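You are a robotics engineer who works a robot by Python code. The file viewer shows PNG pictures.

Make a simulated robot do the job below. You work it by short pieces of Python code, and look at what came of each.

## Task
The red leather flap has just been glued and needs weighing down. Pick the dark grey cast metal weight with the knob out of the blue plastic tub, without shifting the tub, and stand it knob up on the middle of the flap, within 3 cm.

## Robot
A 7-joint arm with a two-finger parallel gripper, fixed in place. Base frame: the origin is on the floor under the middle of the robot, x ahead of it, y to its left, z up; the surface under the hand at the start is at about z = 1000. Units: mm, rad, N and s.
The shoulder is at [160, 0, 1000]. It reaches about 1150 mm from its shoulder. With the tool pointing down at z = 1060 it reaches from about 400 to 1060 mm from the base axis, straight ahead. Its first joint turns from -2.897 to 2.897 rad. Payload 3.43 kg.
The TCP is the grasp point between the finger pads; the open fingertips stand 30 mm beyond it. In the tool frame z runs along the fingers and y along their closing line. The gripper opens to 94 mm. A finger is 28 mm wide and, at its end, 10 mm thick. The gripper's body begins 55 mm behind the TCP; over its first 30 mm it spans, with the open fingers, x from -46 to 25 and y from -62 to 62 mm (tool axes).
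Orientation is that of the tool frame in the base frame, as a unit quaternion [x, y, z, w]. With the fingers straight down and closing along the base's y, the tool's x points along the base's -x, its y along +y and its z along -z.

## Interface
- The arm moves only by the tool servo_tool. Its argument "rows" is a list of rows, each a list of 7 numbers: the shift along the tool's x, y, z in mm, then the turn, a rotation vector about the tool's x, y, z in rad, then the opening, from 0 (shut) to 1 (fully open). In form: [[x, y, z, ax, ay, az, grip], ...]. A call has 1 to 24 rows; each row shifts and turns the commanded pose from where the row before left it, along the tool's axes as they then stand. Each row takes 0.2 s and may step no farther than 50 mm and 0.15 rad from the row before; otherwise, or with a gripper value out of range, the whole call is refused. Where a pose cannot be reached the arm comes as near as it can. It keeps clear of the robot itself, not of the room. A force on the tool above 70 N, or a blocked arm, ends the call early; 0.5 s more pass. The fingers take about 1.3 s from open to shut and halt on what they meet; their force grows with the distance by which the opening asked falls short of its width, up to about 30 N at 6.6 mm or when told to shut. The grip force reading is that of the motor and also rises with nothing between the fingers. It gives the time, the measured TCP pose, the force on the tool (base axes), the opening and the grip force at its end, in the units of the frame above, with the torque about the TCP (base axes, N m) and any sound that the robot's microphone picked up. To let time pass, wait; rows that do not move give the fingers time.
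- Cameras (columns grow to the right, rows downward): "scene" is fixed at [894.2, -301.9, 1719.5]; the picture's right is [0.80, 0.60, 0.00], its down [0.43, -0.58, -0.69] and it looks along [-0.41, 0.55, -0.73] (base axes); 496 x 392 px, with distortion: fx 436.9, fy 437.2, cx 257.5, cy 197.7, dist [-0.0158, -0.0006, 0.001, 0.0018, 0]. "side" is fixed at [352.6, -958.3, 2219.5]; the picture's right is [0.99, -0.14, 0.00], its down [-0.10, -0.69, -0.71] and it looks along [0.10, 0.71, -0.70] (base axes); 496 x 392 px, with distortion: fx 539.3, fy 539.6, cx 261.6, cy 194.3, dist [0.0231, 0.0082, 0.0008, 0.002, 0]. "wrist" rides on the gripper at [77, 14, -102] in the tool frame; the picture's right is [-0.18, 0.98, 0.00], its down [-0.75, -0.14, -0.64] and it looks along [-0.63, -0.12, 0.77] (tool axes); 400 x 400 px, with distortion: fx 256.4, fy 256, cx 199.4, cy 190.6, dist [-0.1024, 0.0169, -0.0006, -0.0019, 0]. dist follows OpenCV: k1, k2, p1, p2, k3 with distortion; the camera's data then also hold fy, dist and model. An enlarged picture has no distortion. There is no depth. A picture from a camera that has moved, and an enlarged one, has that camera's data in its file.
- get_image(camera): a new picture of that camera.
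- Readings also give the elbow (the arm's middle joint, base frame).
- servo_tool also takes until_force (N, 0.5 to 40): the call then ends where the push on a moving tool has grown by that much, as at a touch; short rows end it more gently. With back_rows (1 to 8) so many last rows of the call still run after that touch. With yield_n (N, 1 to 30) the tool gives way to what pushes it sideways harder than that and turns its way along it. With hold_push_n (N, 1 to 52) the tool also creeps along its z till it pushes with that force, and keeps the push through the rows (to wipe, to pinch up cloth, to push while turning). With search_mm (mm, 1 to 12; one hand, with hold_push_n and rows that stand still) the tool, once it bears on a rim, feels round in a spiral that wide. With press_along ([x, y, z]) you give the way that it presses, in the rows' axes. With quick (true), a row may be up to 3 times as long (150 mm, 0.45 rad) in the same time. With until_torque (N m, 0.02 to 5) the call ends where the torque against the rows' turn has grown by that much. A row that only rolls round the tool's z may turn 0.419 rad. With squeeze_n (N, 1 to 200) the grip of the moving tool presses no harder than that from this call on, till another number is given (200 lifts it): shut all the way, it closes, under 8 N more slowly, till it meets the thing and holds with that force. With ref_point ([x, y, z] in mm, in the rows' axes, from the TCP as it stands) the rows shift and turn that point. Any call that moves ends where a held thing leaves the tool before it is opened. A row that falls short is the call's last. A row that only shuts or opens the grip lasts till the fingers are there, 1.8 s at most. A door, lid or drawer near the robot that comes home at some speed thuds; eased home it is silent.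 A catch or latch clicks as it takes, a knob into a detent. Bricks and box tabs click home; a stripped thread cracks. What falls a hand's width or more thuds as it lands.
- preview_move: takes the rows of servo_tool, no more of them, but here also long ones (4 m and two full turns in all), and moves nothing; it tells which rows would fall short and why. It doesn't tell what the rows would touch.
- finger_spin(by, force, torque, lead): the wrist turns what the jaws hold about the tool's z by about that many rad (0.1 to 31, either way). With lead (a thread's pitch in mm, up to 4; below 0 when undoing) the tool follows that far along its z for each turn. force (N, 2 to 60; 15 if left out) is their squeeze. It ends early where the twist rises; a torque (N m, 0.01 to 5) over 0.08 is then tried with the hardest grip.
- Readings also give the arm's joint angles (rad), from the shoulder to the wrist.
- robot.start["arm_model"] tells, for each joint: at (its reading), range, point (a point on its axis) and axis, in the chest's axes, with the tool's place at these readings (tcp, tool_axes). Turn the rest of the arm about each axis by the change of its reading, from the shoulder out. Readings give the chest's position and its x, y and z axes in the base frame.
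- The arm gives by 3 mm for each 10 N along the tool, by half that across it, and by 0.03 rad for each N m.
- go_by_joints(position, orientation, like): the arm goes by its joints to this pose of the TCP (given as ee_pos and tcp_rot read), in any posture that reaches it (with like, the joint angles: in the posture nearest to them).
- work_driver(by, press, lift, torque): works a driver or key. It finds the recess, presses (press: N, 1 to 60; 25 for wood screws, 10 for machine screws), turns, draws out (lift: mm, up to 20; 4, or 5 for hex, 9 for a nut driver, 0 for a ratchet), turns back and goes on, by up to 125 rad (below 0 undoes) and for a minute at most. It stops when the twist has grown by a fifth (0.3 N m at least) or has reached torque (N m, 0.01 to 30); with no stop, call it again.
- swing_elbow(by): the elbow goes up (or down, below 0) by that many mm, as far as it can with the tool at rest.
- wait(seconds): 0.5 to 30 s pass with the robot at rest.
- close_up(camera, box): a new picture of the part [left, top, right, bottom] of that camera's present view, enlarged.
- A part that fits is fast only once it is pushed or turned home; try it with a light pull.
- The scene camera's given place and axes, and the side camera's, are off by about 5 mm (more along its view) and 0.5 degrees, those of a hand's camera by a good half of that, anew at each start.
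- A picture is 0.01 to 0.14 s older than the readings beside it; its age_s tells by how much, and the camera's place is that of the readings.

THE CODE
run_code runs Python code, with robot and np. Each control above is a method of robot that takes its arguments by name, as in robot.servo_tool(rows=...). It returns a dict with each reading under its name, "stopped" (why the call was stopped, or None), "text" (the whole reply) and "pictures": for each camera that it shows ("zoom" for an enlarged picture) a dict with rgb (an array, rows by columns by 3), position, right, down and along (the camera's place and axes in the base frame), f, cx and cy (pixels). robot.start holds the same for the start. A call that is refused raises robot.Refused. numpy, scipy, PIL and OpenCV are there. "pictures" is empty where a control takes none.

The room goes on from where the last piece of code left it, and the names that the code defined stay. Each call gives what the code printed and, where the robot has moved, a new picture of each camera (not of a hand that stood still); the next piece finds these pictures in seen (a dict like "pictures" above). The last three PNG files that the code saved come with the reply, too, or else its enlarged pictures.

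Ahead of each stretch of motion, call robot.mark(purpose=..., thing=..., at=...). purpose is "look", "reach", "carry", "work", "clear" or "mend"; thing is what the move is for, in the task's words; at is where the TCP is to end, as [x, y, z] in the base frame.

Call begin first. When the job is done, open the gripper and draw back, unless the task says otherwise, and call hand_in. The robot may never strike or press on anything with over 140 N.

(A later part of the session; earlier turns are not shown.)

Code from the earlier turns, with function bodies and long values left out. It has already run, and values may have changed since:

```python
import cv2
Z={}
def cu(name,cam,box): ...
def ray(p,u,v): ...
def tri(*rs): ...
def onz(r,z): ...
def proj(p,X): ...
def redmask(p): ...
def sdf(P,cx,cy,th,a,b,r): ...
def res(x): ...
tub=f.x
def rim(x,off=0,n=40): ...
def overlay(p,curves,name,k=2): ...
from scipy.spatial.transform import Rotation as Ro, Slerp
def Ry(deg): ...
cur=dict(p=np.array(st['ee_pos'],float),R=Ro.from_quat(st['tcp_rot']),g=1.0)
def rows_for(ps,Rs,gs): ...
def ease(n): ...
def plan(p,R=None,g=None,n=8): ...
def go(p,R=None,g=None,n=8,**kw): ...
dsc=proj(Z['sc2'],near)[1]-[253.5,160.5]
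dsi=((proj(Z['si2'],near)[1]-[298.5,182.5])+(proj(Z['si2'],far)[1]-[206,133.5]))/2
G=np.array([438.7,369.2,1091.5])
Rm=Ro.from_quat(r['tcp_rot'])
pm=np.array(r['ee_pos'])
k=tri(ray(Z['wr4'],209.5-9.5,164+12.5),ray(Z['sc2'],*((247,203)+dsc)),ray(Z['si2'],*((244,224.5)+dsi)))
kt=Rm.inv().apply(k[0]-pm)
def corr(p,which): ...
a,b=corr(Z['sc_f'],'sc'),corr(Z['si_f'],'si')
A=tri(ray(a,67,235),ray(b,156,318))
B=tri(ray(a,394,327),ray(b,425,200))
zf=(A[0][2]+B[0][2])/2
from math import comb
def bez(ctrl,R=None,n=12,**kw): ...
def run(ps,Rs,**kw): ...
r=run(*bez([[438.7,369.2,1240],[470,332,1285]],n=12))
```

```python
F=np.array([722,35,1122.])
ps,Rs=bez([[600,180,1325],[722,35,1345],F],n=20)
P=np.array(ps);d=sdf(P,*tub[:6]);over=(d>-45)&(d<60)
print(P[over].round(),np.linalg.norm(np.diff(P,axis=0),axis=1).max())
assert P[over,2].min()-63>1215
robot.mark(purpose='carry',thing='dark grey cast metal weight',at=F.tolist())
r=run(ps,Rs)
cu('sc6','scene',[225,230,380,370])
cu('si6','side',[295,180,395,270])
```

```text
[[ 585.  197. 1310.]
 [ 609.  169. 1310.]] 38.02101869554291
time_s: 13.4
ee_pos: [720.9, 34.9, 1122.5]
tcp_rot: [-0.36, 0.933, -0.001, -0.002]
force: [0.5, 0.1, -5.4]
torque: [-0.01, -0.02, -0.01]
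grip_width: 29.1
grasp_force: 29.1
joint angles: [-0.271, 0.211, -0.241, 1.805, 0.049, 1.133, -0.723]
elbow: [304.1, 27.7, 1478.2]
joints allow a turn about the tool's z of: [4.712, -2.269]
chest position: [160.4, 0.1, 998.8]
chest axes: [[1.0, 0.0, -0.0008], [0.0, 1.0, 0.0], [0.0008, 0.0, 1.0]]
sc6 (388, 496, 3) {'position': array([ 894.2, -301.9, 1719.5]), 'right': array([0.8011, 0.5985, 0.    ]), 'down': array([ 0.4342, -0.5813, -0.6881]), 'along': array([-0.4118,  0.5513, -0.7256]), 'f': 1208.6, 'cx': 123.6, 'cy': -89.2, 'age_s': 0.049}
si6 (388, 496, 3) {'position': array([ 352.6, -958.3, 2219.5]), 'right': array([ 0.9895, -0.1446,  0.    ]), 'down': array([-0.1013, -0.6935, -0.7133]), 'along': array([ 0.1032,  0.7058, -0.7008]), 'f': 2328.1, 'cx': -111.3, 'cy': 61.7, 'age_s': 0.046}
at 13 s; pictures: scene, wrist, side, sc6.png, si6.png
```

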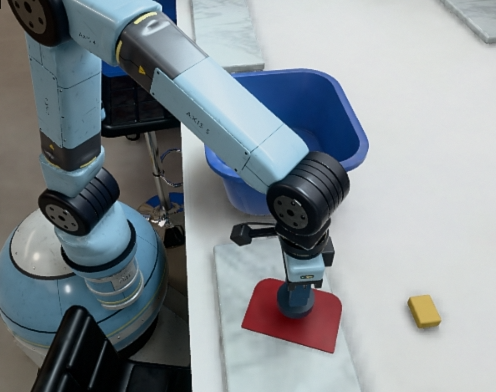

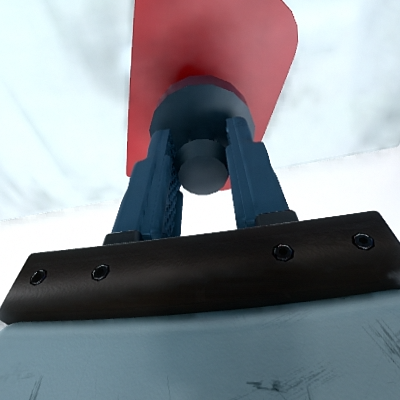

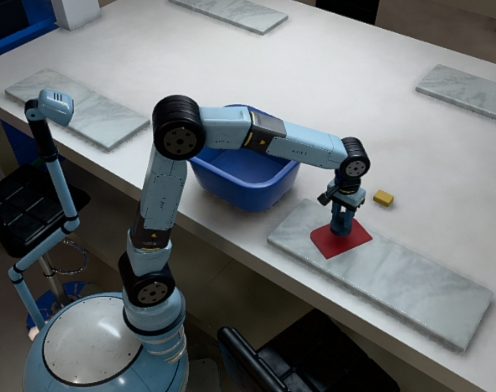

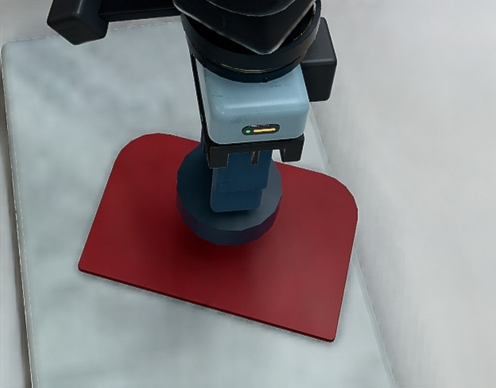

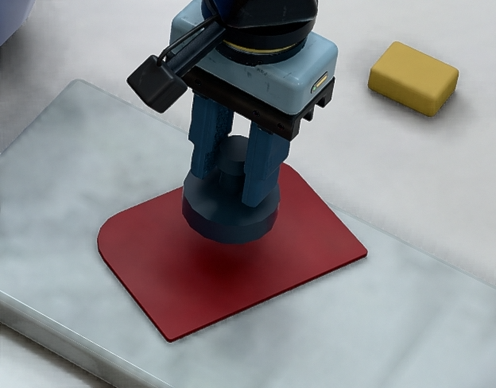

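```python
a6,b6=corr(Z['sc6'],'sc'),corr(Z['si6'],'si')
w=tri(ray(a6,229.5,186),ray(b6,231,191));print('base top edge centre',w, 'expected',np.array(r['ee_pos'])-[0,0,43])
print(tri(ray(a6,79,267),ray(b6,170,340)),tri(ray(a6,334,340),ray(b6,368,254)))
print(tri(ray(a6,334,340),ray(b6,368,254),ray(seen['wrist'],127-4,176+5)))
```

```text
base top edge centre (array([ 722.6,   35.3, 1082.9]), [1.6, 1.6]) expected [ 720.9   34.9 1079.5]
(array([ 667. ,  -40.9, 1032.5]), [3.0, 3.0]) (array([ 814.9,   11.6, 1033.1]), [3.4, 3.4])
(array([ 814.5,    8.8, 1036.9]), [4.0, 3.2, 0.9])
at 13 s; pictures: none, as the robot has not moved
```

```python
robot.mark(purpose='carry',thing='dark grey cast metal weight',at=[722,35,1092])
steps=[4,5,5,4,3,2]+[1.3]*15
r=robot.servo_tool(rows=[[0,0,s,0,0,0,0] for s in steps],until_force=4);print(r['text'])
cu('sc7','scene',[225,230,380,370])
cu('si7','side',[295,180,395,270])
```

```text
time_s: 17.1
ee_pos: [722.6, 34.5, 1091.5]
tcp_rot: [-0.36, 0.933, -0.001, -0.002]
force: [0.5, 0.2, -3.5]
torque: [0.04, 0.01, -0.03]
grip_width: 29.1
grasp_force: 29.6
joint angles: [-0.264, 0.237, -0.236, 1.848, 0.058, 1.066, -0.73]
elbow: [315.2, 31.2, 1473.8]
joints allow a turn about the tool's z of: [4.712, -2.443]
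chest position: [160.4, 0.1, 998.8]
chest axes: [[1.0, 0.0, -0.0007], [0.0, 1.0, 0.0], [0.0007, 0.0, 1.0]]
stopped in row 16: the force on the tool changed by as much as was asked; the commanded pose now lies on the row's line, as far along as the tool got
sc7 (388, 496, 3) {'position': array([ 894.2, -301.9, 1719.5]), 'right': array([0.8011, 0.5985, 0.    ]), 'down': array([ 0.4342, -0.5813, -0.6881]), 'along': array([-0.4118,  0.5513, -0.7256]), 'f': 1208.6, 'cx': 123.6, 'cy': -89.2, 'age_s': 0.023}
si7 (388, 496, 3) {'position': array([ 352.6, -958.3, 2219.5]), 'right': array([ 0.9895, -0.1446,  0.    ]), 'down': array([-0.1013, -0.6935, -0.7133]), 'along': array([ 0.1032,  0.7058, -0.7008]), 'f': 2328.1, 'cx': -111.3, 'cy': 61.7, 'age_s': 0.053}
at 17 s; pictures: scene, wrist, side, sc7.png, si7.png
```

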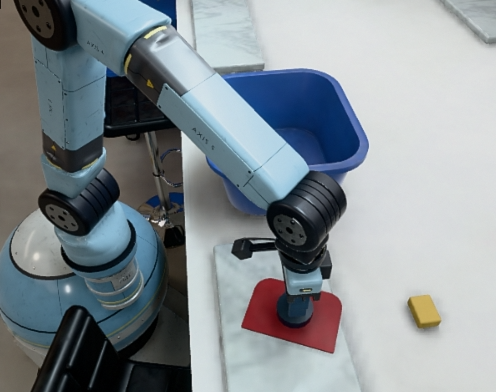

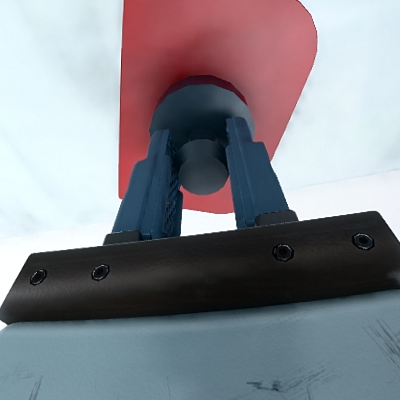

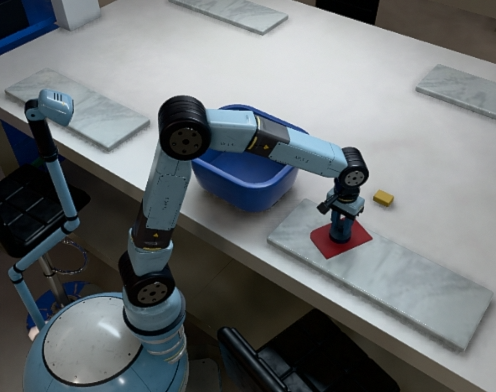

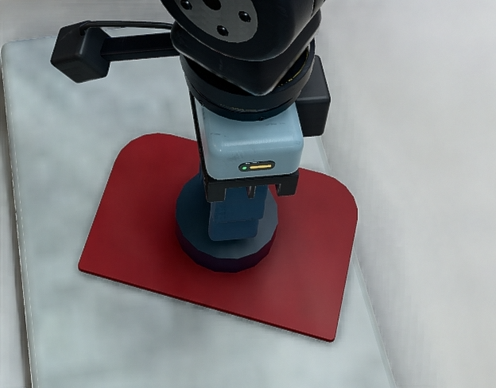

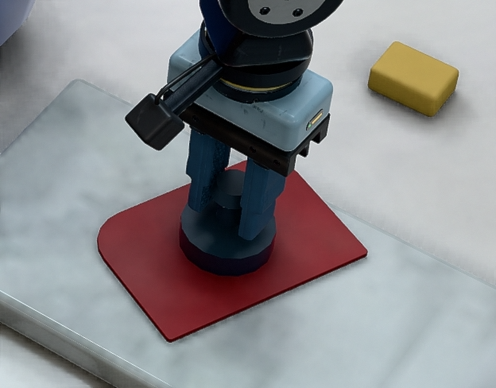

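```python
cur.update(p=np.array(r['ee_pos'],float),R=Ro.from_quat(r['tcp_rot']))
robot.mark(purpose='clear',thing='dark grey cast metal weight',at=[722.6,34.5,1241.5])
dz=np.diff(np.r_[0,ease(8)])*150
r=robot.servo_tool(rows=[[0,0,0,0,0,0,0.65]]+[[0,0,-float(s),0,0,0,min(1,0.65+0.1*(i+1))] for i,s in enumerate(dz)]);print(r['text'])
cu('sc8','scene',[225,260,360,370])
cu('si8','side',[300,205,385,270])
cu('sc9','scene',[185,50,385,225])
```

```text
time_s: 19.8
ee_pos: [721.6, 34.8, 1239.6]
tcp_rot: [-0.361, 0.933, -0.001, 0.0]
force: [1.4, 0.9, -0.2]
torque: [-0.04, 0.01, 0.01]
grip_width: 93.7
grasp_force: 0.1
joint angles: [-0.257, 0.159, -0.225, 1.599, 0.035, 1.386, -0.709]
elbow: [277.8, 20.0, 1486.8]
joints allow a turn about the tool's z of: [3.84, -2.269]
chest position: [160.3, 0.1, 998.8]
chest axes: [[1.0, 0.0, -0.0006], [0.0, 1.0, 0.0], [0.0006, 0.0, 1.0]]
sc8 (388, 496, 3) {'position': array([ 894.2, -301.9, 1719.5]), 'right': array([0.8011, 0.5985, 0.    ]), 'down': array([ 0.4342, -0.5813, -0.6881]), 'along': array([-0.4118,  0.5513, -0.7256]), 'f': 1538.1, 'cx': 125.1, 'cy': -219.2, 'age_s': 0.029}
si8 (388, 496, 3) {'position': array([ 352.6, -958.3, 2219.5]), 'right': array([ 0.9895, -0.1446,  0.    ]), 'down': array([-0.1013, -0.6935, -0.7133]), 'along': array([ 0.1032,  0.7058, -0.7008]), 'f': 3156.2, 'cx': -224.3, 'cy': -58.3, 'age_s': 0.026}
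sc9 (388, 496, 3) {'position': array([ 894.2, -301.9, 1719.5]), 'right': array([0.8011, 0.5985, 0.    ]), 'down': array([ 0.4342, -0.5813, -0.6881]), 'along': array([-0.4118,  0.5513, -0.7256]), 'f': 966.0, 'cx': 187.3, 'cy': 327.5, 'age_s': 0.029}
at 20 s; pictures: scene, wrist, side, sc8.png, si8.png, sc9.png
```

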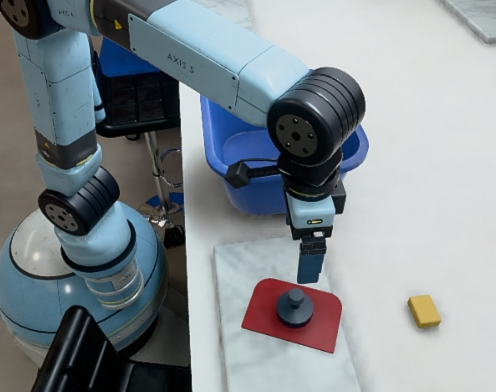

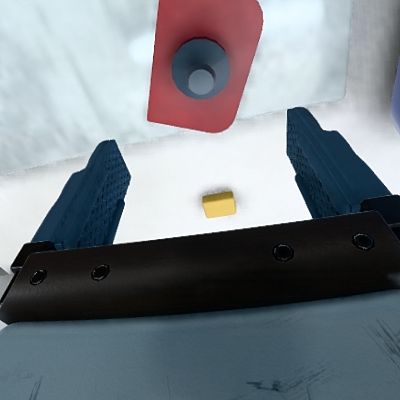

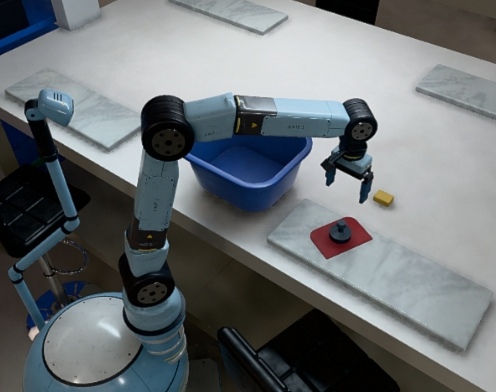

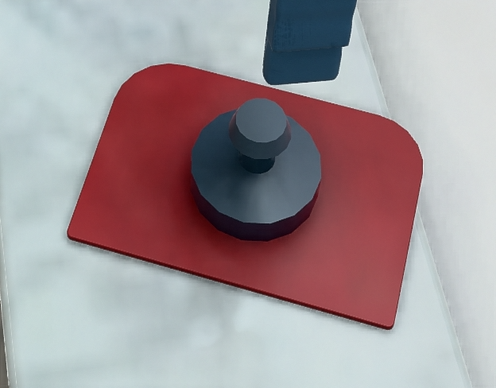

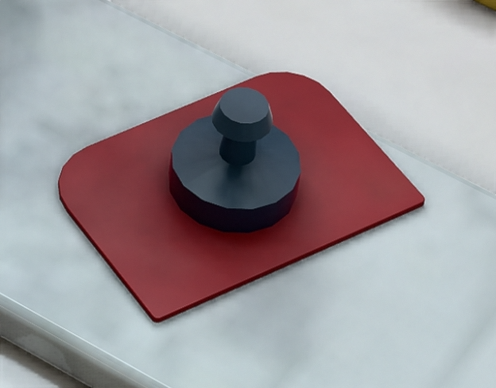

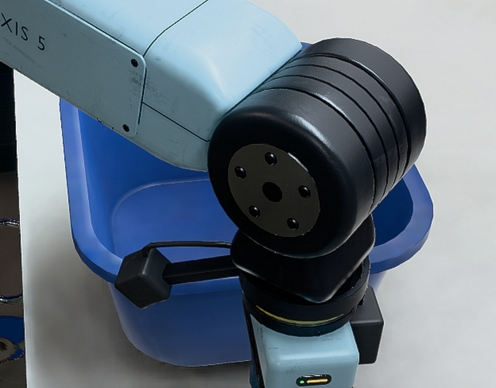

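```python
a8,b8=corr(Z['sc8'],'sc'),corr(Z['si8'],'si')
w=tri(ray(a8,261,120),ray(b8,243,105));print(w,np.linalg.norm(w[0][:2]-[722.4,34.3]))
```

```text
(array([ 722.8,   34.7, 1092.7]), [2.1, 2.1]) 0.5656854249492259
at 20 s; pictures: none, as the robot has not moved
```

Request:
hand_in()

```text
Handed in.
```

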